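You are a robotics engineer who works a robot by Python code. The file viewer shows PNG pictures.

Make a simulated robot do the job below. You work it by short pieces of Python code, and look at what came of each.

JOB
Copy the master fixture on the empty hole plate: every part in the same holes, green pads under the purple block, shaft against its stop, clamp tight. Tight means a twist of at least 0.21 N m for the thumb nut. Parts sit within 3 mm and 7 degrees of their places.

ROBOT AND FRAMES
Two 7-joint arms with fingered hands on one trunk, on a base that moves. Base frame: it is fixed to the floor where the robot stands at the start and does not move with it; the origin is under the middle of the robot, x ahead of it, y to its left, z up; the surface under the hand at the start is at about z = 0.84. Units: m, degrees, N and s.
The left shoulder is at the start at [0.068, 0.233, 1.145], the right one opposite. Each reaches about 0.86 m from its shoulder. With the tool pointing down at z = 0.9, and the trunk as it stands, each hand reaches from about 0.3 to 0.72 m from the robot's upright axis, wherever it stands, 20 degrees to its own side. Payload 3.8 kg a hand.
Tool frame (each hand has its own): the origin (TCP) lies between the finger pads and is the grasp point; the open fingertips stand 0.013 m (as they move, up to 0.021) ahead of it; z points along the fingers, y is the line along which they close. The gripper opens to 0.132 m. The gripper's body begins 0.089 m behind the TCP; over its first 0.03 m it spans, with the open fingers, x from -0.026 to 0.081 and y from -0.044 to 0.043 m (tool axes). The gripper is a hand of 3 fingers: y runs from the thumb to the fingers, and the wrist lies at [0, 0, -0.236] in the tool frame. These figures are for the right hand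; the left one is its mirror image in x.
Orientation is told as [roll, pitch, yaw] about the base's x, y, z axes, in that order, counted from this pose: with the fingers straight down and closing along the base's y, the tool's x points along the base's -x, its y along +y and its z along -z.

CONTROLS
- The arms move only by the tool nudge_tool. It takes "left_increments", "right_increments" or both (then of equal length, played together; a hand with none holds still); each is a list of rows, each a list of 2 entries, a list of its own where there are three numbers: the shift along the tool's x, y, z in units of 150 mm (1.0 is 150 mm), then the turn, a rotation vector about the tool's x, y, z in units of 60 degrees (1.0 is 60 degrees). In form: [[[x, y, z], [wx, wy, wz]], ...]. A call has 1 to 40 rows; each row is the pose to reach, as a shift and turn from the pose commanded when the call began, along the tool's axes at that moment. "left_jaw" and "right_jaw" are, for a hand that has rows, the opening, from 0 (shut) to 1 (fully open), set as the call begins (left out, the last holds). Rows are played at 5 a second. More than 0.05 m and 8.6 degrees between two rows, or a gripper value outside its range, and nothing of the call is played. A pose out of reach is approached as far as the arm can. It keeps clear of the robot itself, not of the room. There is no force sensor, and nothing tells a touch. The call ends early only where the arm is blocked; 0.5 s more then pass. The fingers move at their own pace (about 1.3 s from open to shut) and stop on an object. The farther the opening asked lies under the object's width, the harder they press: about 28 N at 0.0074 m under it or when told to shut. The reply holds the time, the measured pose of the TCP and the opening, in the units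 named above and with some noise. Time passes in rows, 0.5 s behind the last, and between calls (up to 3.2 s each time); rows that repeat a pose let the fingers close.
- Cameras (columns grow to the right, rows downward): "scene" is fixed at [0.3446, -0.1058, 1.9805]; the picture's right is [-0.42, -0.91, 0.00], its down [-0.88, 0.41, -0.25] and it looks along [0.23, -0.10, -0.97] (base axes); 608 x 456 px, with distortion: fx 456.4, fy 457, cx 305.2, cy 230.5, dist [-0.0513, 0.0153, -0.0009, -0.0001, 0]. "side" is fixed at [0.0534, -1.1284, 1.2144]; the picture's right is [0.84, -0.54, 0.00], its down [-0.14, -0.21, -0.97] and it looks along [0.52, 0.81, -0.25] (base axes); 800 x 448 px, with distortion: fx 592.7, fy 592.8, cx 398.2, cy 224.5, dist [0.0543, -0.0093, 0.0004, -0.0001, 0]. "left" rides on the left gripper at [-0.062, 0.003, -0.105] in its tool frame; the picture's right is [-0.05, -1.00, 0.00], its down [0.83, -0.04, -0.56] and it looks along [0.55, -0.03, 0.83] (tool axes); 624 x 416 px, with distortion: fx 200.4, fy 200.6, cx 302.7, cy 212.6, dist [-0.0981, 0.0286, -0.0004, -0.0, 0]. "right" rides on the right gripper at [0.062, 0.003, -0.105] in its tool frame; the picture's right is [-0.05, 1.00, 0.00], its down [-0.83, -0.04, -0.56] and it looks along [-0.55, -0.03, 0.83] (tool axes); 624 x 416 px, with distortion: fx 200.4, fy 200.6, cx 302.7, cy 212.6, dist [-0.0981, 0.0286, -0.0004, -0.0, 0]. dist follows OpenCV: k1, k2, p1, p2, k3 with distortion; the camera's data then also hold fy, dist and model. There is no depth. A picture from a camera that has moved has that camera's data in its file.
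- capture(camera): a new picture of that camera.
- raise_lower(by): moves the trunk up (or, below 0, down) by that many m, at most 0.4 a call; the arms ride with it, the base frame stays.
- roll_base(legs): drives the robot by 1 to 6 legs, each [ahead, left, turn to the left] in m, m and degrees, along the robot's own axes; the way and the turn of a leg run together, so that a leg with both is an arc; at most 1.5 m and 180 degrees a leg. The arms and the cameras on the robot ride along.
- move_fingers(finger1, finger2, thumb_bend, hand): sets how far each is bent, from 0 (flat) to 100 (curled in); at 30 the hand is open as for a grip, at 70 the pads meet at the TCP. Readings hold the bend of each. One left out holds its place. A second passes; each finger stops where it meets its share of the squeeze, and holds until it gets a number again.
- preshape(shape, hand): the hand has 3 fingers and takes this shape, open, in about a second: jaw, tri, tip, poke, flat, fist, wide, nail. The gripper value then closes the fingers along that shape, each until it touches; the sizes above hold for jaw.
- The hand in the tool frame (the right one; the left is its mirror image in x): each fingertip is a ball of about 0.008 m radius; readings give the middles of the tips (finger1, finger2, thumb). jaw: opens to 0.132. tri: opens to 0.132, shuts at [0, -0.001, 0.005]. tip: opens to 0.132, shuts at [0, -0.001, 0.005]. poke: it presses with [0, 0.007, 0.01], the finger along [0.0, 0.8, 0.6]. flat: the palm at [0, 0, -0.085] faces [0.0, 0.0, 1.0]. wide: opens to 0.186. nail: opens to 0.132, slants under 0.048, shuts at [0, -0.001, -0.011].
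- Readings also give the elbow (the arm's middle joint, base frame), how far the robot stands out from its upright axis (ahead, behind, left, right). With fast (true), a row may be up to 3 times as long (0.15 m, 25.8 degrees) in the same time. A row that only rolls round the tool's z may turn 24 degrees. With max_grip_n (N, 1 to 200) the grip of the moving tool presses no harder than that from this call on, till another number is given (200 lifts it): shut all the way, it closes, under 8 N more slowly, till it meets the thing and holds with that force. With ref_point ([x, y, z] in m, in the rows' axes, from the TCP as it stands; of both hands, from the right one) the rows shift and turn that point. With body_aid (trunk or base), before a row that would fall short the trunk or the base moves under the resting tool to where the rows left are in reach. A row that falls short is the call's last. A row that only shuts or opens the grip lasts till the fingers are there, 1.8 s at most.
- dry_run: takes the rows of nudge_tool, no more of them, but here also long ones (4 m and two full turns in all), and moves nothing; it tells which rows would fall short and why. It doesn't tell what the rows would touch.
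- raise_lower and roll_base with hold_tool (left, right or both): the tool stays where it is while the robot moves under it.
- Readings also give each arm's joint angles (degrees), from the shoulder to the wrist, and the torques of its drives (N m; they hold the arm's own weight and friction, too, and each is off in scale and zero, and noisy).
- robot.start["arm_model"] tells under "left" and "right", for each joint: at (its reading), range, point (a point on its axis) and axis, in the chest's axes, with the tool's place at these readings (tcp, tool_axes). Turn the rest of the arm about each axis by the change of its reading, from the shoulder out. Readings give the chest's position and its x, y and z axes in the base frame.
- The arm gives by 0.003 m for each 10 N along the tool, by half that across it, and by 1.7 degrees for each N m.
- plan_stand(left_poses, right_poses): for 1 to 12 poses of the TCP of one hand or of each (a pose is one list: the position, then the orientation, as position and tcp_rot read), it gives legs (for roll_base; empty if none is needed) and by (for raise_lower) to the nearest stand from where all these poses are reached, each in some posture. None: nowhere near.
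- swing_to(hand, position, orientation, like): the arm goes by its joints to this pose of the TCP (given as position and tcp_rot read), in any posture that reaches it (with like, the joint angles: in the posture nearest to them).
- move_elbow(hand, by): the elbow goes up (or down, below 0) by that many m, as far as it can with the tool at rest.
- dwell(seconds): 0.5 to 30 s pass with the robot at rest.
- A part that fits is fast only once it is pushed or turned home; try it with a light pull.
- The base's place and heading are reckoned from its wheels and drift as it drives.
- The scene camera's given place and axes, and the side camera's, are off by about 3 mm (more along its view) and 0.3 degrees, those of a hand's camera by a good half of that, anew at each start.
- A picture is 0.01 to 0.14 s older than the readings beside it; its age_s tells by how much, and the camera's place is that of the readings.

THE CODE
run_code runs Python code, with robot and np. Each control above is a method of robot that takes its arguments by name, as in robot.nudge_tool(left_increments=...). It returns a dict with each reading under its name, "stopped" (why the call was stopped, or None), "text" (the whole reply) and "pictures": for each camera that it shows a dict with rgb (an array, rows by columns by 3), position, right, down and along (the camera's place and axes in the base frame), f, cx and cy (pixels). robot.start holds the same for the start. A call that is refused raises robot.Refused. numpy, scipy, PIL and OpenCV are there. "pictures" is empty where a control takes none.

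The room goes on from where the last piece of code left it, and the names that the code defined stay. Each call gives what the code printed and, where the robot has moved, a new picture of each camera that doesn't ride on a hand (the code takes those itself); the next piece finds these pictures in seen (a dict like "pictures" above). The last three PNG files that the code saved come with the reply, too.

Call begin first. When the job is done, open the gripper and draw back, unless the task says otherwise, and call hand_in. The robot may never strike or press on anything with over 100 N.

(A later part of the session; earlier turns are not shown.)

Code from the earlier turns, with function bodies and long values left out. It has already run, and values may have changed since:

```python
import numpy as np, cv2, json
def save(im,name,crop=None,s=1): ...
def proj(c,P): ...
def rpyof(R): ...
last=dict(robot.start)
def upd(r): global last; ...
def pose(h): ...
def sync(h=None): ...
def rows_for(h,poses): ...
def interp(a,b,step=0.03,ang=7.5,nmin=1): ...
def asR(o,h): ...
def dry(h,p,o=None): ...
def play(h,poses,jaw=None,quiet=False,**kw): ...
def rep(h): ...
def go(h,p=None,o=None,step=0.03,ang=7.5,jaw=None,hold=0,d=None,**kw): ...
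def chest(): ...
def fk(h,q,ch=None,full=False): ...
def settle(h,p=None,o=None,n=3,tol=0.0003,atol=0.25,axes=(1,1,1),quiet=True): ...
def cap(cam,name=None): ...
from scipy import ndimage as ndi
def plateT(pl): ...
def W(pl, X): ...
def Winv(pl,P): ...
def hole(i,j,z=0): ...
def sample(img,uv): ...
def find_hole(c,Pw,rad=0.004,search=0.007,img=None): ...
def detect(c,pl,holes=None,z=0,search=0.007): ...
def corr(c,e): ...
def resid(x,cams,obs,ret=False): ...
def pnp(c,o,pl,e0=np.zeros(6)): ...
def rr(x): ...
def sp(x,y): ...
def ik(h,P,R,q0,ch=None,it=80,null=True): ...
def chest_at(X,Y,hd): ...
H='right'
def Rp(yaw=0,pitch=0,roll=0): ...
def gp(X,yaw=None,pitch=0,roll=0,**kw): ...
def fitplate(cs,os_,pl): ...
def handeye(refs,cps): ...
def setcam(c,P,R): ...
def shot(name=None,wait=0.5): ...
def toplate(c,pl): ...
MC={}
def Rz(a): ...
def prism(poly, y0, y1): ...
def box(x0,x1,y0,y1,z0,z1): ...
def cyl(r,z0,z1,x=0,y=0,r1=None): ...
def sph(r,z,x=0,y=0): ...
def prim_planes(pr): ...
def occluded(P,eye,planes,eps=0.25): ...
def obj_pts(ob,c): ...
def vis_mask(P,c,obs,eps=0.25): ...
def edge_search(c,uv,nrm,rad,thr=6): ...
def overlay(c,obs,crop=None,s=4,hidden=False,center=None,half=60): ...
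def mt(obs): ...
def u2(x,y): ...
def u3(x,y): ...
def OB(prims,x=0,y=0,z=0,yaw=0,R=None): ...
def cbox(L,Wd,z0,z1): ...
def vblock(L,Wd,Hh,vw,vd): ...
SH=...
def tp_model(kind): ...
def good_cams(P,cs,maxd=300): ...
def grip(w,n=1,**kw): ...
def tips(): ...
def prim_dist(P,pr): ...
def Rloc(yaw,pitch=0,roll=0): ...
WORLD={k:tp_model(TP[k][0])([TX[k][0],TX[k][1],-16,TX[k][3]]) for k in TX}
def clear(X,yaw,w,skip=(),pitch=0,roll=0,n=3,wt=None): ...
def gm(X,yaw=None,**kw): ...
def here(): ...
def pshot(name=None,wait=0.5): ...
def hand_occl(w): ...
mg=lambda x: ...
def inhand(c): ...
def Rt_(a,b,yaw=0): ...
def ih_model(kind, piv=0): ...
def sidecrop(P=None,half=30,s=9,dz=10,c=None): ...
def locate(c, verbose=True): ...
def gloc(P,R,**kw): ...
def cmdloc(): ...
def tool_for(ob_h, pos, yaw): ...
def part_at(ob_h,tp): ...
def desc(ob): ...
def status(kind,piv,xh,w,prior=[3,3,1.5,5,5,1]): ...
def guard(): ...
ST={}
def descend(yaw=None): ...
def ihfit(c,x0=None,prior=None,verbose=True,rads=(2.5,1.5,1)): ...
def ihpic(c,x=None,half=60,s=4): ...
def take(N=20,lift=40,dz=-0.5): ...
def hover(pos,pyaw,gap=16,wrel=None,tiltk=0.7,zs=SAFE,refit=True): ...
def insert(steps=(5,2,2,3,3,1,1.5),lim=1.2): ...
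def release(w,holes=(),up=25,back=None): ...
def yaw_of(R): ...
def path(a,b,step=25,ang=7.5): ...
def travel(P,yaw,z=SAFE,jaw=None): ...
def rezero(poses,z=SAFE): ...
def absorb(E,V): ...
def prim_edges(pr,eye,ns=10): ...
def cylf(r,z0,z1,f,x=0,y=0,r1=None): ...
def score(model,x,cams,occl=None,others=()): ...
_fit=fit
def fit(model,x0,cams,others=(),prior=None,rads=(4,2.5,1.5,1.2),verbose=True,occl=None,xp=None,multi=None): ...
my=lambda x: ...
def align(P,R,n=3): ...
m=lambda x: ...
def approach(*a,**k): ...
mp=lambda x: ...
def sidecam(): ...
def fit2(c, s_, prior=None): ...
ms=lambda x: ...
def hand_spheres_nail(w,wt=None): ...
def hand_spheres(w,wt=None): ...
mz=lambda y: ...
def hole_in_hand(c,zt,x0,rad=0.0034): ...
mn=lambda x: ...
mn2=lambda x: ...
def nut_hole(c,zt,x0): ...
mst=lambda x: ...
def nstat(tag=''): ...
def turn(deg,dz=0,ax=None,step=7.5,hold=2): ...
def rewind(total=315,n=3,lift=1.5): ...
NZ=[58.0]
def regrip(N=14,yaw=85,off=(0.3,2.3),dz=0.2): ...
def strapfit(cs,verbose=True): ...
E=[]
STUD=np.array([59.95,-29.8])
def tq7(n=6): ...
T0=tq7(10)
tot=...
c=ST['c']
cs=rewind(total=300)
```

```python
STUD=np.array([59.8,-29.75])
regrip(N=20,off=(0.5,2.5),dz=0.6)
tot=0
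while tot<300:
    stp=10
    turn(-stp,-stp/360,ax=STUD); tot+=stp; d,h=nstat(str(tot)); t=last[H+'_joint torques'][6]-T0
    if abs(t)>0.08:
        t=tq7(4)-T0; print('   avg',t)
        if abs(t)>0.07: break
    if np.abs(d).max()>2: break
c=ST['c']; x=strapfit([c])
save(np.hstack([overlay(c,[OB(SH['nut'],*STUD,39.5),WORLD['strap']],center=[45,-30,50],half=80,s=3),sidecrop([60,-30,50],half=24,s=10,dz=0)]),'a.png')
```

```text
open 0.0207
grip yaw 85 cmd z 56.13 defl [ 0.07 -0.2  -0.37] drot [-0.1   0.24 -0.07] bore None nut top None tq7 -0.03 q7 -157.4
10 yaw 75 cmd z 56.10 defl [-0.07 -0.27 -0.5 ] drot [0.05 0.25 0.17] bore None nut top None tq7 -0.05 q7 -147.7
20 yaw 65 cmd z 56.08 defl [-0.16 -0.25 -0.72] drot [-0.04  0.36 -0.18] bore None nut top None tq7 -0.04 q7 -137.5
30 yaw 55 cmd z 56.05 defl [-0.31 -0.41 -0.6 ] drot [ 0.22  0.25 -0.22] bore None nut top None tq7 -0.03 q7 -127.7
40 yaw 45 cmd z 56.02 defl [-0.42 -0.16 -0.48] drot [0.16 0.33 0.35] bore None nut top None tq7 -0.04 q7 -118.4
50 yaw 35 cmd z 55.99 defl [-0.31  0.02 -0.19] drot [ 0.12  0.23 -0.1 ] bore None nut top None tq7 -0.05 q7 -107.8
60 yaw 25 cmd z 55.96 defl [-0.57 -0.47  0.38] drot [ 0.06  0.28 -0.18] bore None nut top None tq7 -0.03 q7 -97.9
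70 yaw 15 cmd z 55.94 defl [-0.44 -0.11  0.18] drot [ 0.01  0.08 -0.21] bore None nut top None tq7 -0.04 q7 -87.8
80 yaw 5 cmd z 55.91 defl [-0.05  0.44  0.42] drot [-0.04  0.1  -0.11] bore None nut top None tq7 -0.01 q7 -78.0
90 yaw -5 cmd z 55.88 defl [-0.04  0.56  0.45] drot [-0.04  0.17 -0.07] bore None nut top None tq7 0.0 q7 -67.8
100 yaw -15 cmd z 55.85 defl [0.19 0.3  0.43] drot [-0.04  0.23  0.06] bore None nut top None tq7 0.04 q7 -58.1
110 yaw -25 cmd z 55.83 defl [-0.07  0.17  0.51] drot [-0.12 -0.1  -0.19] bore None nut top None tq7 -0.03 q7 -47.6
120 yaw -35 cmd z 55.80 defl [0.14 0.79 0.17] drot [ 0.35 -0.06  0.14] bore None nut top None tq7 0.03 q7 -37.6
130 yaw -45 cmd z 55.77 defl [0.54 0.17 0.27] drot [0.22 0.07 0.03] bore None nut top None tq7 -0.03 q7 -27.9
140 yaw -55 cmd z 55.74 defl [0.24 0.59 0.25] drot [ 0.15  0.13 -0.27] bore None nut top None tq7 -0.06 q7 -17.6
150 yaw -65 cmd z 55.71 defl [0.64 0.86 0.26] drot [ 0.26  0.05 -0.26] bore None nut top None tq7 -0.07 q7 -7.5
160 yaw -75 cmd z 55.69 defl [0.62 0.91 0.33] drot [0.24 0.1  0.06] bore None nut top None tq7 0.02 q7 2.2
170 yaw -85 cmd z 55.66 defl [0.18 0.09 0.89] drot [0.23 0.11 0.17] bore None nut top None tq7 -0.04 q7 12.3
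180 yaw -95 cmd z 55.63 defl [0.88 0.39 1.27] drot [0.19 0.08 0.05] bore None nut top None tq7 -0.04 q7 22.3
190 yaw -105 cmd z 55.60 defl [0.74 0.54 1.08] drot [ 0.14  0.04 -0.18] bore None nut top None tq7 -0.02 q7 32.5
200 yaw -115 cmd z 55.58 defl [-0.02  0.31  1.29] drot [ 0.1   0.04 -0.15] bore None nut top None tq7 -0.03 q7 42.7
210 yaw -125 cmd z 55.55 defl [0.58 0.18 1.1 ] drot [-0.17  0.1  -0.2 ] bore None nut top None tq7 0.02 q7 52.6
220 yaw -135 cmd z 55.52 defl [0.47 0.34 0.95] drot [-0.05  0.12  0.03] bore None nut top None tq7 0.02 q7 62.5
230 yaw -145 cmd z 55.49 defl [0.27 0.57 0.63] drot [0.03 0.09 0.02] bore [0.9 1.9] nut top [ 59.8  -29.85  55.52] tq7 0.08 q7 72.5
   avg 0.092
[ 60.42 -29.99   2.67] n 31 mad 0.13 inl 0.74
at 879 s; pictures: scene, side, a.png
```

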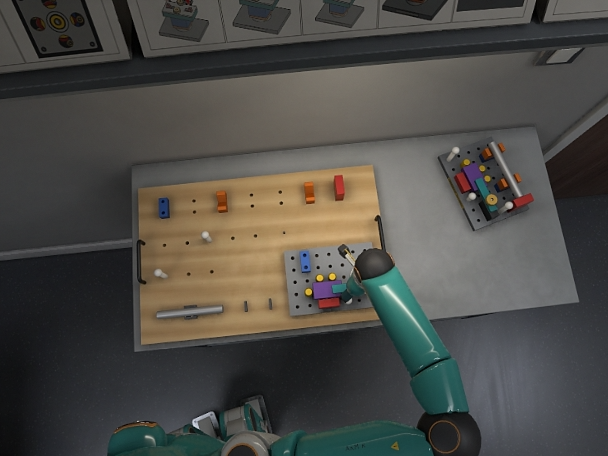

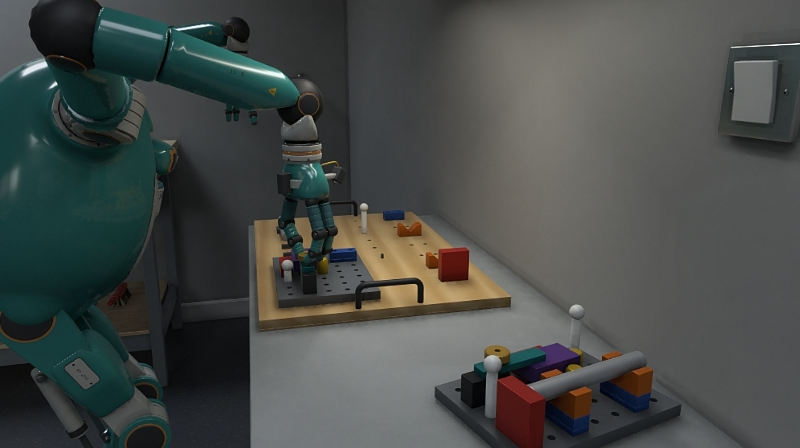

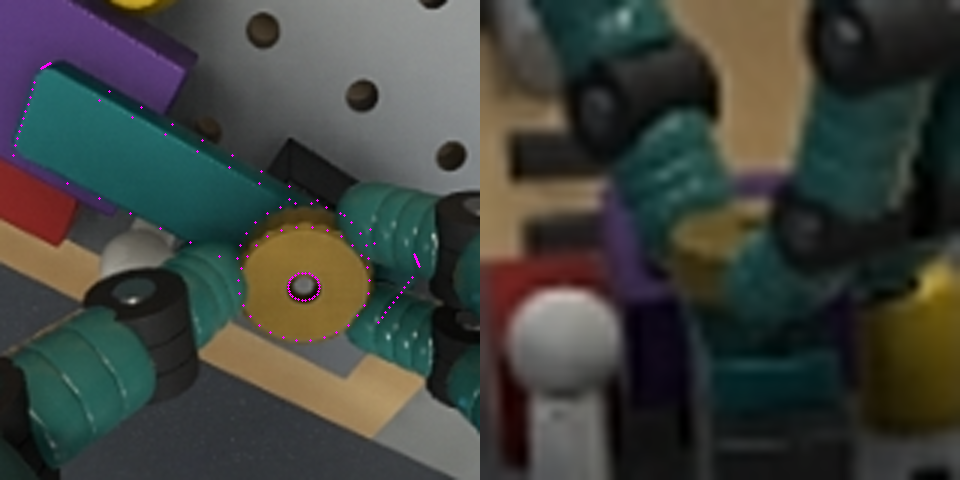

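```python
for k in range(4):
    turn(-5,0,ax=STUD); tot+=5; d,h=nstat(str(tot)); t=tq7(5)-T0; print('   avg %.3f'%t,end=' '); strapfit([ST['c']])
    if t>0.16: break
```

```text
235 yaw -150 cmd z 55.49 defl [0.49 0.41 0.67] drot [0.16 0.11 0.21] bore [0.79 1.92] nut top [ 59.93 -29.87  55.56] tq7 0.03 q7 77.3
   avg 0.099 [ 60.46 -30.18   1.62] n 34 mad 0.22 inl 0.76
240 yaw -155 cmd z 55.49 defl [0.58 0.39 1.13] drot [0.02 0.04 0.28] bore None nut top None tq7 0.13 q7 82.2
   avg 0.123 [ 60.33 -29.92   2.59] n 32 mad 0.38 inl 0.72
245 yaw -160 cmd z 55.49 defl [0.5  0.14 0.88] drot [0.12 0.01 0.48] bore None nut top None tq7 0.11 q7 87.5
   avg 0.129 [ 60.32 -29.86   2.82] n 32 mad 0.20 inl 0.81
250 yaw -165 cmd z 55.49 defl [0.67 0.73 1.11] drot [ 0.18 -0.1   0.21] bore None nut top None tq7 0.05 q7 92.6
   avg 0.145 [ 60.42 -29.86   2.24] n 31 mad 0.21 inl 0.84
at 892 s; pictures: scene, side
```

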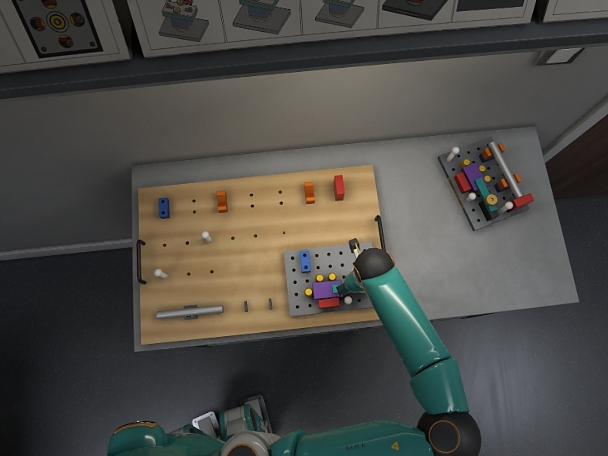

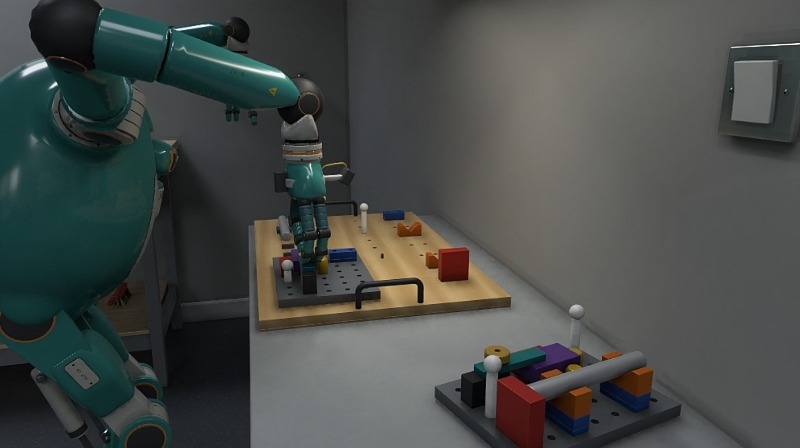

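```python
turn(55,0.1,ax=STUD); nstat('back'); print(tq7(4)-T0)
NZ.append(55.0); go(H,d=[0,0,0.0005],quiet=True); grip(0.037,5); go(H,d=[0,0,0.028],step=0.005,quiet=True)
cs=[]
for P_,yw in (([30,-30,85],-180),([30,-30,85],0),([10,-25,75],-90)):
    travel(P_,yw,z=85); cs.append(locate(pshot()))
x=strapfit(cs)
fit(lambda x:OB(SH['nut'],x[0],x[1],x[2]-15.6),[*STUD,55],cs,rads=(1.5,1),occl=hand_occl(37))
save(np.hstack([overlay(c,[WORLD['strap'],OB(SH['nut'],*STUD,39.4)],center=[35,-30,40],half=70,s=4) for c in cs]),'a.png')
```

```text
back yaw -110 cmd z 55.59 defl [1.1  0.11 1.09] drot [-0.04  0.08  0.13] bore None nut top None tq7 -0.01 q7 37.6
-0.032999999999999995
locate n 20 mad 0.04 true [ 30.71 -30.26  85.41] true-cmd [ 0.71 -0.26  0.41] [0.38 0.28 0.05]
locate n 12 mad 0.03 true [ 30.22 -30.15  85.03] true-cmd [ 0.22 -0.15  0.03] [ 0.1   0.01 -0.13]
locate n 15 mad 0.05 true [ 10.76 -25.57  75.12] true-cmd [ 0.76 -0.57  0.12] [-0.03 -0.02 -0.12]
[ 61.06 -30.37   3.77] n 148 mad 0.37 inl 0.60
[ 60.23 -30.22  55.27] n 147 mad 0.31 inl 0.76
at 913 s; pictures: scene, side, a.png
```

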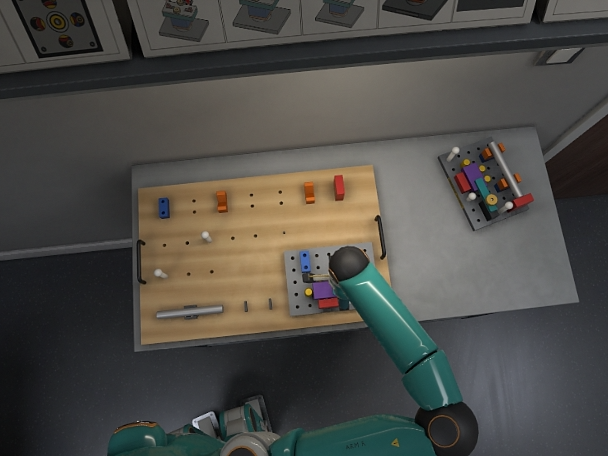

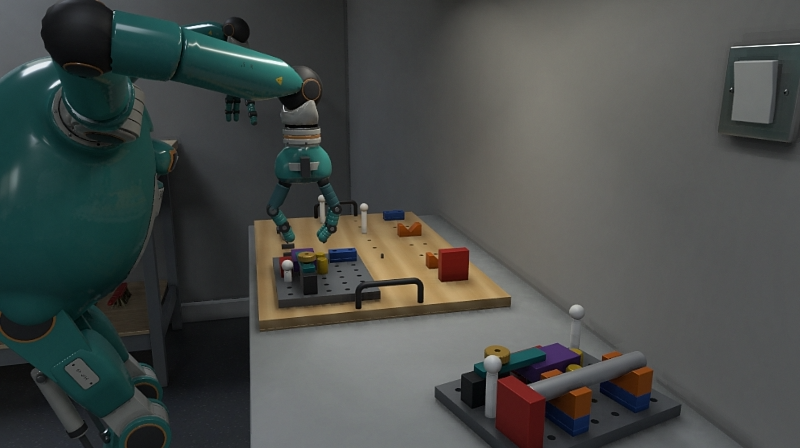

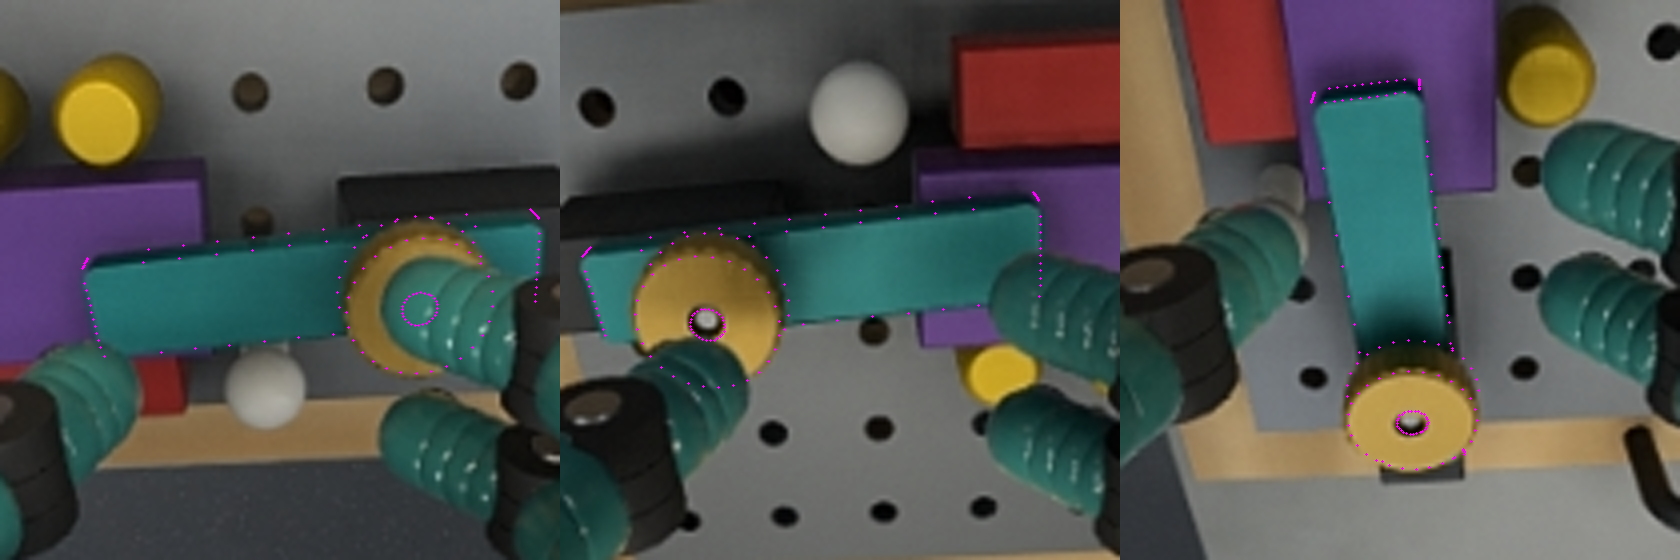

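```python
travel([3,-21,60],-90,z=75,jaw=50/132); grip(0.05,3)
gm([3,-21,47.2],-90,step=0.003,hold=2,quiet=True); c=locate(pshot()); x=strapfit([c])
for yy in (-18,-17,-16.2,-15.4,-14.7,-14,-13.3):
    gm([3,yy,47.2],-90,step=0.001,hold=2,quiet=True); c=locate(pshot(wait=0),False); print(yy,(c['tp'][0]-c['tpc'][0]).round(2),end=' '); x=strapfit([c])
    if x[2]<0.9: break
gm([3,-21,47.2],-90,step=0.002,quiet=True); gm([10,-25,75],-90,step=0.01,quiet=True); c=locate(pshot()); x=strapfit([c])
save(overlay(c,[OB(SH['nut'],*STUD,39.5),WORLD['strap'],WORLD['purple']],center=[25,-30,40],half=80,s=4),'a.png')
```

```text
locate n 15 mad 0.04 true [  4.03 -20.89  47.37] true-cmd [1.03 0.11 0.17] [-0.06 -0.03 -0.12]
[ 60.78 -30.07   3.52] n 48 mad 0.18 inl 0.75
-18 [0.27 0.16 0.27] [ 60.7  -29.96   3.2 ] n 49 mad 0.24 inl 0.76
-17 [0.41 0.01 0.34] [ 60.68 -29.81   2.88] n 49 mad 0.22 inl 0.73
-16.2 [0.4  0.16 0.38] [ 60.62 -29.91   1.79] n 46 mad 0.20 inl 0.80
-15.4 [0.45 0.11 0.43] [ 60.61 -30.39   1.34] n 47 mad 0.22 inl 0.79
-14.7 [0.48 0.35 0.54] [ 60.54 -29.95   0.75] n 47 mad 0.20 inl 0.74
locate n 16 mad 0.05 true [ 10.81 -24.89  75.63] true-cmd [0.81 0.11 0.63] [-0.04  0.01 -0.11]
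[ 60.68 -30.2    1.42] n 50 mad 0.12 inl 0.88
at 925 s; pictures: scene, side, a.png
```

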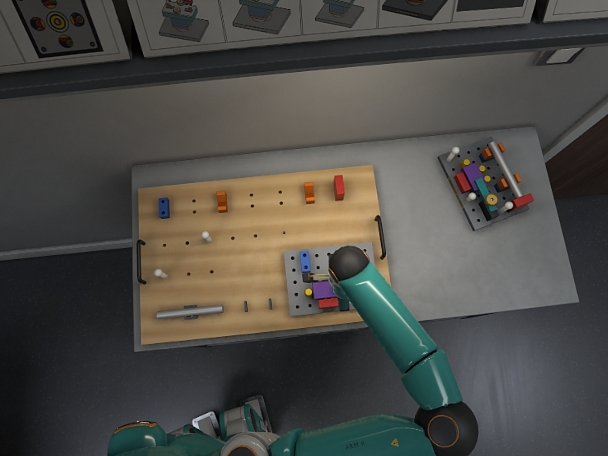

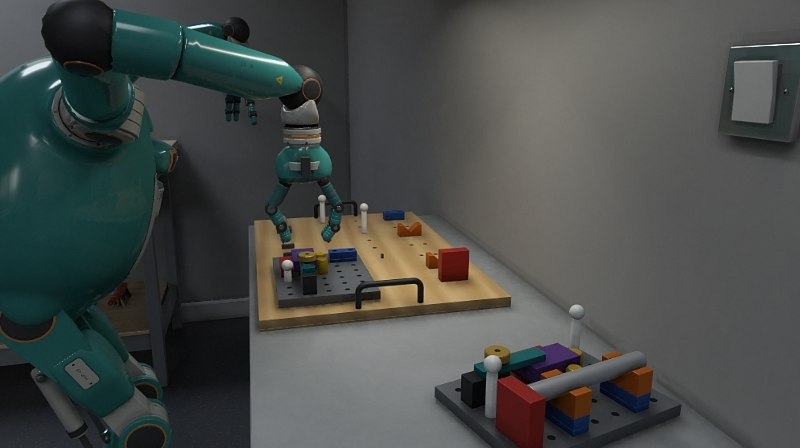

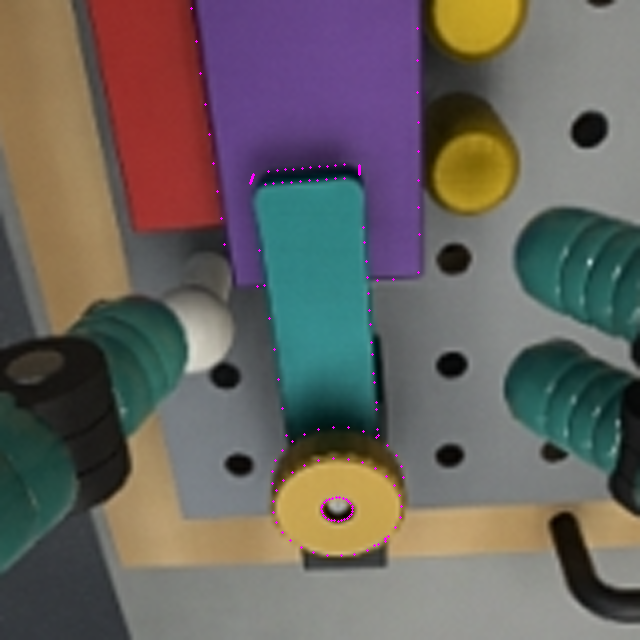

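```python
travel([60,-27.5,80],30,z=80,jaw=38/132); c=locate(pshot()); T0=tq7(12); print('zero',T0)
OFF=np.array([0.4,0,0]); STUD=np.array([60.05,-30.0]); NZ.append(55.1)
regrip(N=28,yaw=30,off=(0.5,2.6),dz=0.4); ims=[overlay(inhand(ST['c']),[],center=[0,2,-3],half=28,s=5)]
tot=0
while tot<220:
    turn(-10,-0.02,ax=STUD-OFF[:2]); tot+=10; d,h=nstat(str(tot)); t=tq7(5)-T0; print('   avg %.3f'%t,last[H+'_opening'],end=' '); strapfit([ST['c']])
    if tot%30==0: ims.append(overlay(inhand(ST['c']),[],center=[0,2,-3],half=28,s=5))
    if t>0.29 or np.abs(d).max()>2.2: break
ims.append(overlay(inhand(ST['c']),[],center=[0,2,-3],half=28,s=5)); save(np.hstack(ims),'a.png')
```

```text
locate n 12 mad 0.02 true [ 61.04 -27.45  79.49] true-cmd [ 1.04  0.05 -0.51] [ 0.16  0.09 -0.02]
zero -0.030833333333333334
open 0.0198
grip yaw 30 cmd z 55.50 defl [0.16 0.14 0.13] drot [ 0.04  0.15 -0.03] bore None nut top None tq7 -0.03 q7 -102.7
10 yaw 20 cmd z 55.48 defl [0.29 0.47 0.66] drot [-0.03  0.37 -0.09] bore None nut top None tq7 0.02 q7 -93.1
   avg 0.047 0.0193 [ 60.35 -29.86  13.82] n 22 mad 0.17 inl 0.77
20 yaw 10 cmd z 55.46 defl [0.52 0.34 0.45] drot [0.4  0.25 0.1 ] bore None nut top None tq7 0.0 q7 -83.2
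   avg 0.081 0.0193 [ 60.73 -30.03  14.05] n 21 mad 0.31 inl 0.71
30 yaw 0 cmd z 55.44 defl [0.32 0.3  0.65] drot [ 0.37  0.18 -0.12] bore None nut top None tq7 0.03 q7 -72.9
   avg 0.087 0.0197 [ 60.35 -30.18  -1.2 ] n 28 mad 0.09 inl 0.89
40 yaw -10 cmd z 55.42 defl [0.21 0.67 0.71] drot [ 0.21 -0.16  0.11] bore None nut top None tq7 0.03 q7 -62.9
   avg 0.115 0.0197 [ 60.21 -29.89  -1.16] n 33 mad 0.13 inl 0.88
50 yaw -20 cmd z 55.40 defl [0.23 1.13 0.87] drot [0.21 0.04 0.26] bore None nut top None tq7 0.08 q7 -53.3
   avg 0.127 0.0197 [ 60.33 -29.98  -1.76] n 30 mad 0.09 inl 0.90
60 yaw -30 cmd z 55.38 defl [0.5  0.73 0.9 ] drot [0.33 0.21 0.17] bore None nut top None tq7 0.1 q7 -43.3
   avg 0.161 0.0197 [ 60.39 -30.13   0.71] n 25 mad 0.13 inl 0.88
70 yaw -40 cmd z 55.36 defl [0.5  0.82 0.59] drot [0.15 0.1  0.42] bore None nut top None tq7 0.12 q7 -33.4
   avg 0.187 0.0197 [ 60.51 -30.11   1.02] n 32 mad 0.15 inl 0.88
80 yaw -50 cmd z 55.34 defl [0.82 0.91 0.72] drot [0.29 0.32 0.41] bore None nut top None tq7 0.15 q7 -23.5
   avg 0.215 0.0194 [ 60.85 -30.14  -0.19] n 32 mad 0.26 inl 0.69
90 yaw -60 cmd z 55.32 defl [0.81 1.03 0.68] drot [0.33 0.07 0.62] bore None nut top None tq7 0.17 q7 -13.4
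   avg 0.247 0.0194 [ 60.88 -30.06  -0.18] n 33 mad 0.31 inl 0.61
100 yaw -70 cmd z 55.30 defl [0.81 1.06 0.91] drot [0.09 0.13 0.28] bore None nut top None tq7 0.18 q7 -3.3
   avg 0.233 0.0194 [ 60.8  -29.58   0.4 ] n 47 mad 0.16 inl 0.72
110 yaw -80 cmd z 55.28 defl [0.92 1.02 0.88] drot [0.3  0.23 0.65] bore None nut top None tq7 0.28 q7 6.7
   avg 0.311 0.0194 [ 60.79 -29.98   0.14] n 43 mad 0.13 inl 0.86
at 978 s; pictures: scene, side, a.png
```

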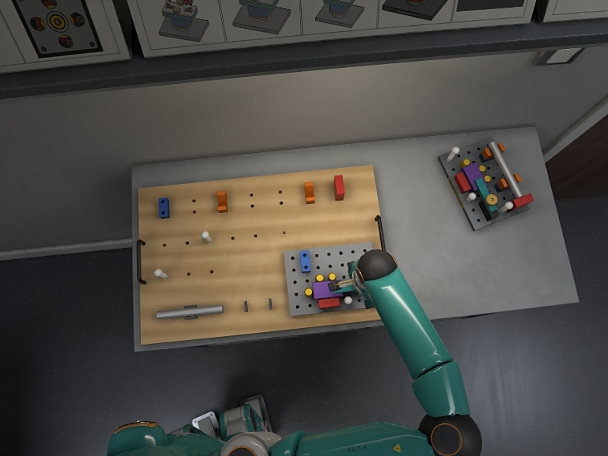

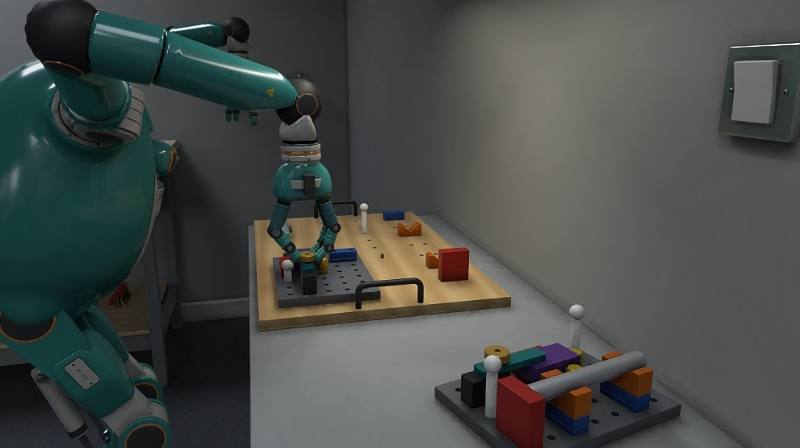

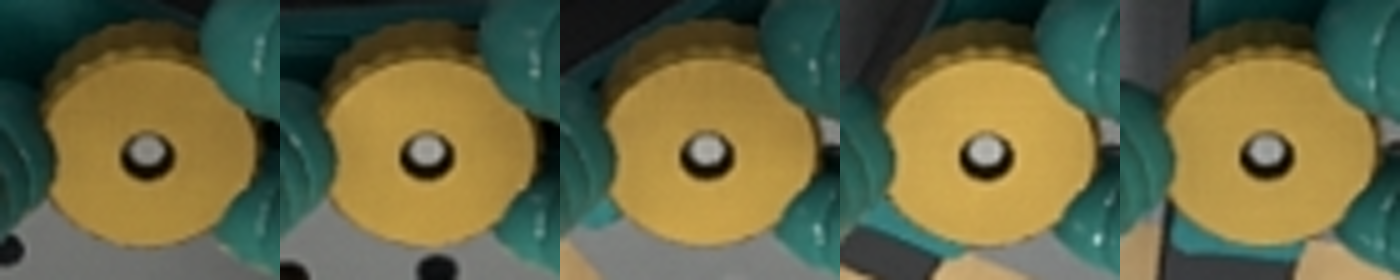

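```python
for k in range(2):
    turn(-10,-0.02,ax=STUD-OFF[:2]); tot+=10; d,h=nstat(str(tot)); t=tq7(10)-T0; print('   avg %.3f'%t,last[H+'_opening'],end=' '); strapfit([ST['c']])
grip(0.037,6); print('after release',tq7(8)-T0, last[H+'_opening'])
go(H,d=[0,0,0.028],step=0.005,quiet=True)
cs=[]
for P_,yw in (([25,-25,80],-90),([30,-20,85],-180),([40,-30,85],0),([40,-30,85],80)):
    travel(P_,yw,z=85); cs.append(locate(pshot()))
x=strapfit(cs)
xn=fit(lambda x:OB(SH['nut'],x[0],x[1],x[2]-15.6),[*STUD,55],cs,rads=(1.5,1),occl=hand_occl(37)); WORLD['nut']=OB([cyl(14.3,0,15.3)],60,-30,40)
for k,kind,p0 in (('black','black',[75,-30,0,0]),('purple','purple',[-15,-30,12,0])):
    print(k,end=' '); fit(lambda x:OB(SH[kind][:1],x[0],x[1],x[2],R=Rt_(x[4],x[5],x[3])),p0+[0,0],cs,rads=(2,1.2,1),occl=hand_occl(37),others=[v for j,v in WORLD.items() if j not in(k,'plate','tray') and np.linalg.norm(v[1][:2])<130])
save(np.hstack([overlay(c,[WORLD['strap'],OB(SH['nut'],*xn[:2],xn[2]-15.6),WORLD['black']],center=[45,-30,40],half=70,s=3) for c in cs]),'a.png')
```

```text
120 yaw -90 cmd z 55.26 defl [1.2  1.03 0.91] drot [0.11 0.05 0.38] bore None nut top None tq7 0.27 q7 17.0
   avg 0.341 0.0194 [ 60.81 -29.89   0.48] n 53 mad 0.24 inl 0.77
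130 yaw -100 cmd z 55.24 defl [0.35 1.25 1.51] drot [0.27 0.05 0.25] bore None nut top None tq7 0.11 q7 27.3
   avg 0.086 0.0193 [ 60.66 -30.31   1.05] n 28 mad 0.48 inl 0.50
after release 0.002083333333333333 0.0374
locate n 12 mad 0.03 true [ 26.29 -24.56  81.62] true-cmd [1.29 0.44 1.62] [-0.06  0.05  0.12]
locate n 20 mad 0.04 true [ 31.04 -19.51  86.28] true-cmd [1.04 0.49 1.28] [ 0.13  0.03 -0.01]
locate n 13 mad 0.02 true [ 41.51 -29.49  86.15] true-cmd [1.51 0.51 1.15] [0.18 0.11 0.08]
locate n 14 mad 0.03 true [ 40.99 -29.7   86.48] true-cmd [0.99 0.3  1.48] [-0.05  0.29  0.1 ]
[ 61.1  -30.35   0.8 ] n 220 mad 0.36 inl 0.65
[ 60.43 -29.82  54.9 ] n 219 mad 0.26 inl 0.81
black [ 75.47 -30.21  -0.23  -1.11  -1.21   0.43] n 159 mad 0.14 inl 0.91
purple [-14.74 -29.33  11.97   0.06  -0.24   0.47] n 179 mad 0.19 inl 0.88
at 1013 s; pictures: scene, side, a.png
```

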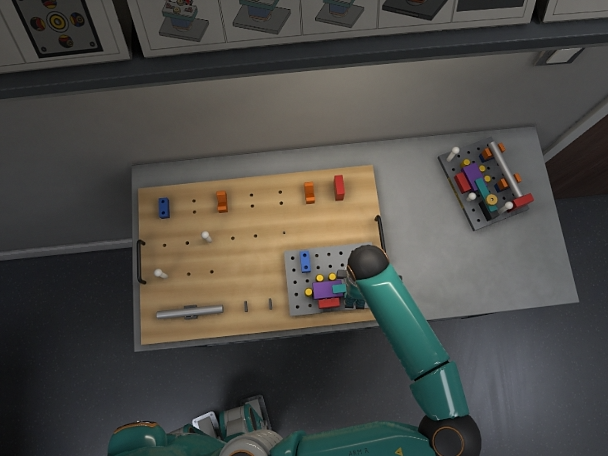

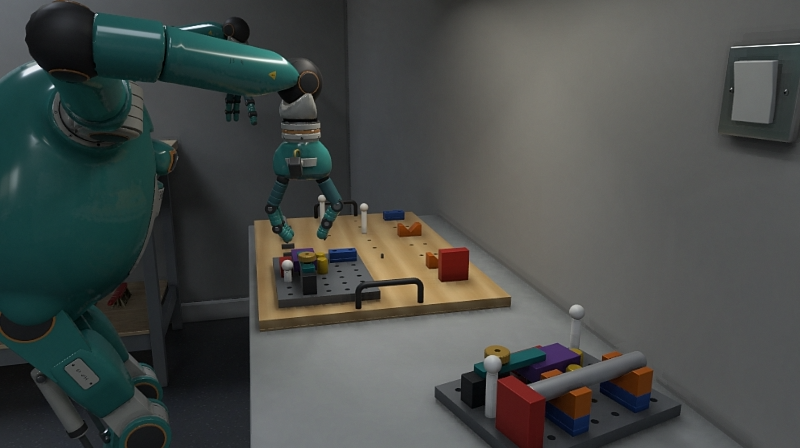

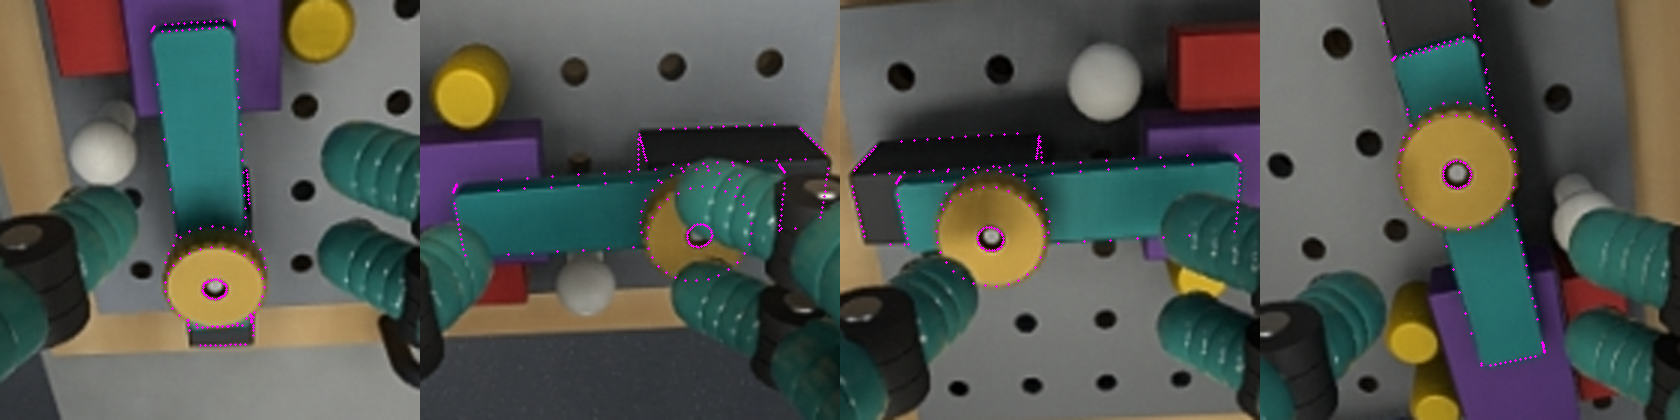

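```python
absorb(np.array([[1.2,0.43,1.35]]),np.array([[0.05,0.1,0.05]]))
travel([60,-27.5,80],-40,z=80,jaw=38/132); c=locate(pshot()); T0=tq7(10); print('zero',T0)
OFF=np.zeros(3); STUD=np.array([60.4,-29.8]); NZ.append(54.9)
regrip(N=28,yaw=-40,off=(0.5,2.6),dz=0.6); print(tq7(4)-T0); KN=[ST['c']]; tot=0
for k in range(8):
    turn(-1.5,0,ax=STUD); tot+=1.5; d,h=nstat(str(tot)); t=tq7(5)-T0; print('   avg %.3f'%t,last[H+'_opening']); KN.append(ST['c'])
    if t>0.26: break
save(np.hstack([overlay(inhand(c),[],center=[0,2,-3],half=28,s=6) for c in (KN[0],KN[len(KN)//2],KN[-1])]),'a.png')
```

```text
locate n 13 mad 0.04 true [ 60.08 -27.07  80.57] true-cmd [0.08 0.43 0.57] [ 0.1  -0.23 -0.  ]
zero -0.029000000000000005
open 0.021
grip yaw -40 cmd z 55.50 defl [ 0.16 -0.07 -0.19] drot [ 0.29 -0.09  0.04] bore None nut top None tq7 -0.04 q7 -32.8
-0.010999999999999996
1.5 yaw -42 cmd z 55.50 defl [-0.13  0.13 -0.32] drot [ 0.3  -0.03  0.02] bore None nut top None tq7 -0.03 q7 -31.3
   avg -0.001 0.0209
3.0 yaw -43 cmd z 55.50 defl [-0.08  0.41 -0.03] drot [0.34 0.04 0.04] bore None nut top None tq7 -0.05 q7 -29.9
   avg 0.017 0.0209
4.5 yaw -44 cmd z 55.50 defl [-0.49 -0.17 -0.22] drot [-0.06  0.17  0.14] bore None nut top None tq7 0.03 q7 -28.6
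   avg 0.027 0.0202
6.0 yaw -46 cmd z 55.50 defl [-0.11  0.3  -0.06] drot [0.06 0.28 0.25] bore None nut top None tq7 0.06 q7 -27.4
   avg 0.081 0.0201
7.5 yaw -48 cmd z 55.50 defl [-0.29  0.21 -0.2 ] drot [0.15 0.14 0.32] bore None nut top None tq7 0.07 q7 -25.8
   avg 0.111 0.0209
9.0 yaw -49 cmd z 55.50 defl [-0.57  0.33 -0.26] drot [0.25 0.2  0.54] bore None nut top None tq7 0.06 q7 -24.5
   avg 0.139 0.0209
10.5 yaw -50 cmd z 55.50 defl [-0.56  0.32 -0.25] drot [0.35 0.28 0.39] bore None nut top None tq7 0.16 q7 -22.9
   avg 0.177 0.0205
12.0 yaw -52 cmd z 55.50 defl [-0.63  0.3  -0.07] drot [-0.1   0.19  0.34] bore None nut top None tq7 0.2 q7 -21.3
   avg 0.213 0.0204
at 1055 s; pictures: scene, side, a.png
```

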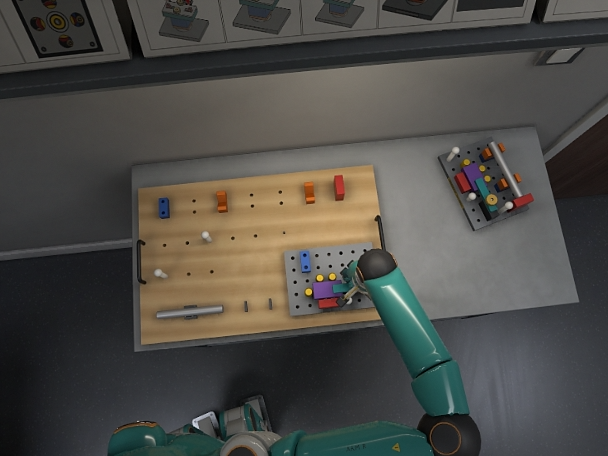

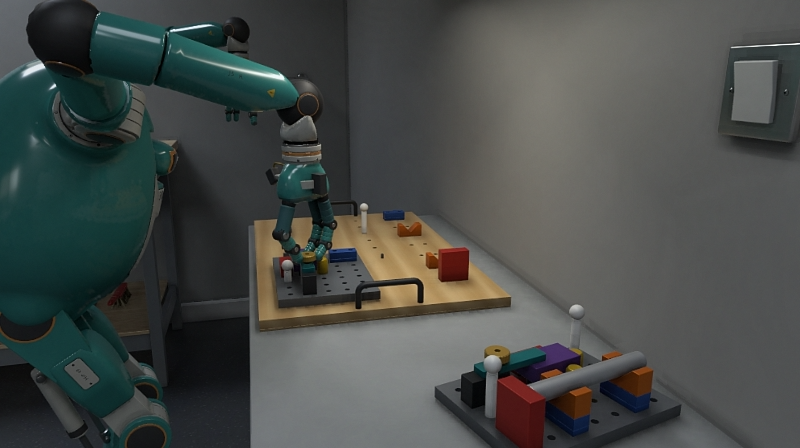

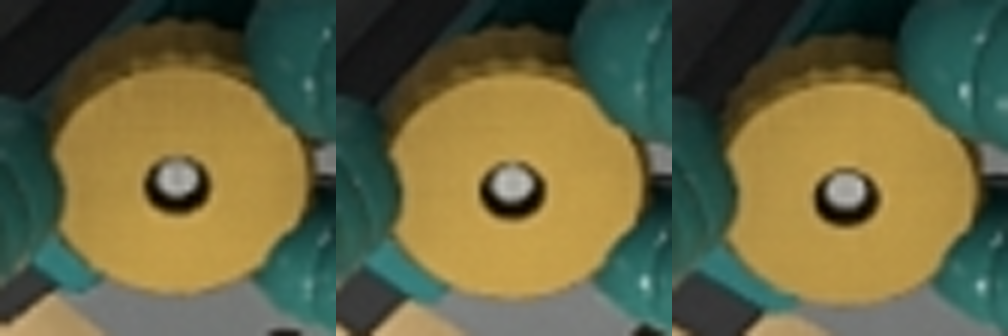

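```python
for k in range(6):
    turn(-1.5,0,ax=STUD); tot+=1.5; d,h=nstat(str(tot)); t=tq7(6)-T0; print('   avg %.3f'%t,last[H+'_opening']); KN.append(ST['c'])
    if t>0.285: break
# knurl phase in the plate frame
def knurl(c):
    x=_fit(lambda x:OB(SH['nut'],x[0],x[1],39.3),STUD,[c],rads=(1.5,1),occl=hand_occl(24),verbose=False)
    a0=np.degrees(np.arctan2(*(c['position'][:2]*1000-x)[::-1])); th=np.radians(np.arange(a0-45,a0+25,0.5)); out=[]
    for r,z in ((13.7,54.4),(13.9,54.0)):
        out.append(sample(c['rgb'][...,0].astype(float),proj(c,np.c_[x[0]+r*np.cos(th),x[1]+r*np.sin(th),np.full(len(th),z)]*1e-3)))
    v=np.mean(out,0); v=v-ndi.gaussian_filter1d(v,20); return th,v*np.hanning(len(v))
th,v=knurl(KN[0]); Ns=np.arange(16,48); amp=[abs(np.sum(v*np.exp(1j*n*th))) for n in Ns]; n=Ns[np.argmax(amp)]; print('teeth',n)
for n_ in (24,n): print(n_,[round(float(np.degrees(np.angle(np.sum(v*np.exp(1j*n_*th))))/n_),1) for th,v in map(knurl,KN)])
```

```text
13.5 yaw -54 cmd z 55.50 defl [-0.8   0.39 -0.01] drot [-0.05 -0.11  0.33] bore None nut top None tq7 0.16 q7 -19.7
   avg 0.231 0.0204
15.0 yaw -55 cmd z 55.50 defl [-0.84  0.35 -0.05] drot [0.14 0.27 0.53] bore None nut top None tq7 0.23 q7 -18.5
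   avg 0.251 0.0203
16.5 yaw -56 cmd z 55.50 defl [-0.73  0.56 -0.01] drot [ 0.11 -0.04  0.55] bore None nut top None tq7 0.2 q7 -16.6
   avg 0.269 0.0202
18.0 yaw -58 cmd z 55.50 defl [-0.65  0.62 -0.02] drot [0.24 0.01 0.55] bore None nut top None tq7 0.24 q7 -15.3
   avg 0.271 0.0202
19.5 yaw -60 cmd z 55.50 defl [-0.56  0.41 -0.04] drot [0.36 0.11 0.55] bore None nut top None tq7 0.25 q7 -13.9
   avg 0.282 0.0202
21.0 yaw -61 cmd z 55.50 defl [-0.48  0.29  0.05] drot [0.08 0.25 0.62] bore None nut top None tq7 0.27 q7 -12.7
   avg 0.297 0.0202
teeth 25
24 [5.6, 6.0, 5.5, 4.7, 4.4, 4.3, 4.4, 4.3, 4.2, 3.7, 4.0, 3.6, 3.6, 3.5, 4.0]
25 [-0.2, 0.0, -0.5, -1.4, -1.6, -1.8, -1.7, -1.8, -2.0, -2.5, -2.4, -2.8, -2.9, -3.0, -2.5]
at 1078 s; pictures: scene, side
```

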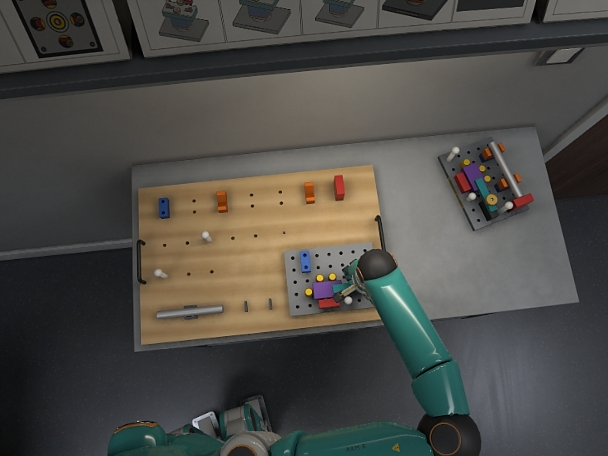

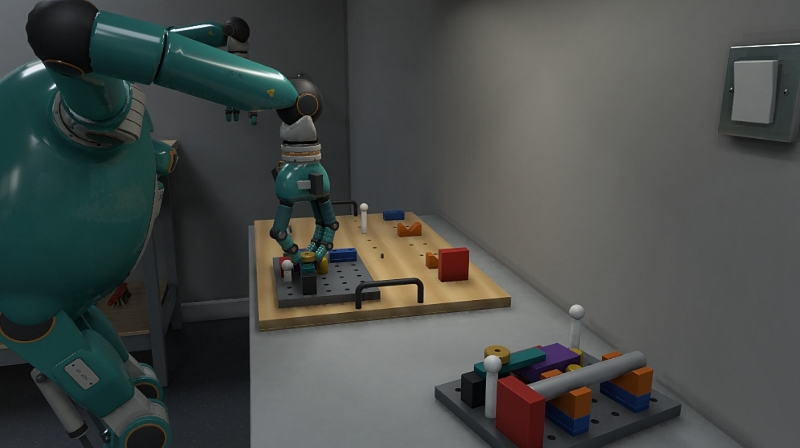

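```python
turn(8,0,ax=STUD); grip(0.037,6); print(last[H+'_opening']); go(H,d=[0,0,0.028],step=0.005,quiet=True)
E,V=rezero([([20,10,95],-90),([0,20,95],0),([10,20,95],-180)],z=95); absorb(E,V)
ST['pin']=10
SH['tall']=[cylf(6,0,53,5),sph(9.4,60)]
for k in('tA','tB'): WORLD[k]=OB(SH['tall'],*WORLD[k][1])
for yw in (-180,-150,-135,-120,-90,-45,0,45,90):
    off=(Rz(yw+90)@[0.8,2.4,0]); print(yw,clear([90-off[0],0-off[1],64.2],yw,13),clear([90-off[0],-off[1],64.2],yw,27))
```

```text
0.0362
locate n 15 mad 0.03 true [19.67 10.24 94.37] true-cmd [-0.33  0.24 -0.63] [-0.12  0.13  0.25]
locate n 20 mad 0.04 true [-0.86 19.52 94.88] true-cmd [-0.86 -0.48 -0.12] [-0.01 -0.15  0.1 ]
locate n 15 mad 0.03 true [ 9.67 19.55 94.85] true-cmd [-0.33 -0.45 -0.15] [-0.01  0.11  0.02]
-180 [(11.2, 'nut'), (19.1, 'strap'), (21.1, 'black')] [(9.6, 'nut'), (21.1, 'strap'), (21.9, 'black')]
-150 [(4.0, 'nut'), (15.5, 'strap'), (16.1, 'black')] [(-0.5, 'nut'), (11.8, 'black'), (13.9, 'strap')]
-135 [(2.8, 'nut'), (13.7, 'strap'), (14.6, 'black')] [(-2.2, 'nut'), (9.8, 'black'), (12.3, 'strap')]
-120 [(3.4, 'nut'), (12.7, 'strap'), (15.4, 'black')] [(-1.2, 'nut'), (11.1, 'black'), (12.0, 'strap')]
-90 [(9.8, 'nut'), (12.5, 'strap'), (20.0, 'black')] [(8.0, 'nut'), (12.3, 'strap'), (19.9, 'black')]
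-45 [(10.1, 'nut'), (18.6, 'strap'), (20.7, 'black')] [(13.2, 'nut'), (20.6, 'black'), (21.0, 'strap')]
0 [(3.3, 'nut'), (13.3, 'strap'), (15.6, 'black')] [(-0.4, 'nut'), (12.0, 'black'), (13.4, 'strap')]
45 [(8.5, 'nut'), (12.8, 'strap'), (20.0, 'black')] [(4.0, 'nut'), (12.0, 'strap'), (16.2, 'black')]
90 [(4.3, 'nut'), (13.7, 'strap'), (16.6, 'black')] [(0.8, 'nut'), (12.0, 'strap'), (13.2, 'black')]
at 1095 s; pictures: scene, side
```

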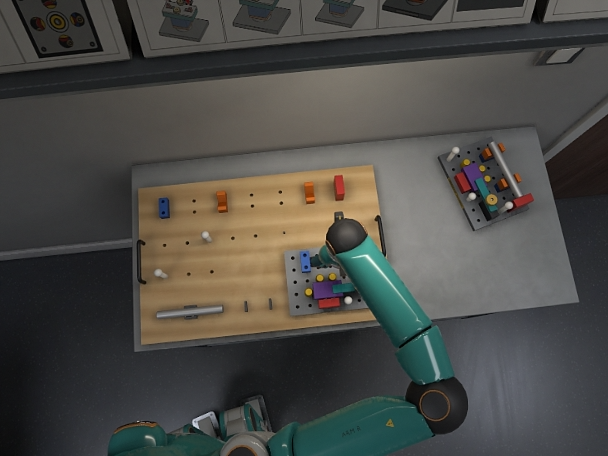

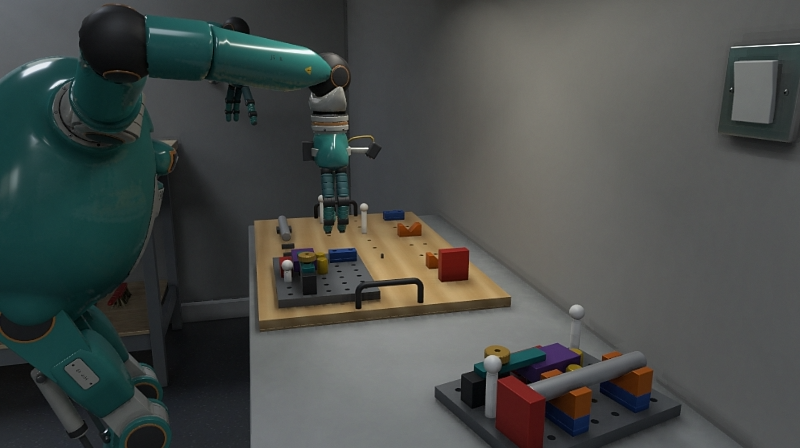

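```python
def post_locate(name,yaw,yaw2):
    a=approach(name,'tall',yaw2,59.4,32,off=(0,2.6),ztray=-16.5,up=28); c1=ST['c']; h0=here()
    travel(h0,yaw,z=h0[2]); c2=pshot()
    mp=lambda x:OB([cylf(6,0,53,5),sph(9.4,x[2],x[3],x[4])],x[0],x[1],-16.5)
    x=fit(mp,[*ST['x'],60,0,0],[c1,c2],rads=(2,1.2,1),occl=hand_occl(32))
    ST['ztray']=-16.5+x[2]-60; zt=ST['ztray']; ST['z']=zt+59.4+4.5; ST['yaw']=yaw; ST['x']=x[:2]+x[3:5]
    ST['m']=lambda y:OB(SH['tall'][1:],y[0],y[1],zt)
    return np.hstack([overlay(c,[mp(x)],center=[*x[:2],20],half=60,s=4) for c in (c1,c2)])
a=post_locate('tA',-70,80); b=descend(); assert np.linalg.norm(ST['xh'][:2]-[0,2.6])<1.2
c_=take(N=16,dz=0); save(np.hstack([a,b,c_]),'a.png')
```

```text
clear [(50.0, 'orangeL'), (50.9, 'tray'), (89.8, 'tB')] own [(6.9, 'tA')]
[-295.8   128.77] n 58 mad 0.31 inl 0.78
score 0.39
[-295.68  128.83   60.79    0.4    -0.01] n 116 mad 0.19 inl 0.78
[-294.46  129.1 ] n 29 mad 0.10 inl 0.97
before grip [  0.17   2.6  -63.9    0.     0.     0.  ]
open 0.0093 [67.0, 67.0, 68.0]
[  0.67   4.19 -63.91  -1.75   0.27  -0.  ] n 43 mad 0.18 inl 0.74
open 0.0092 [67.0, 67.0, 68.0]
at 1117 s; pictures: scene, side, a.png
```

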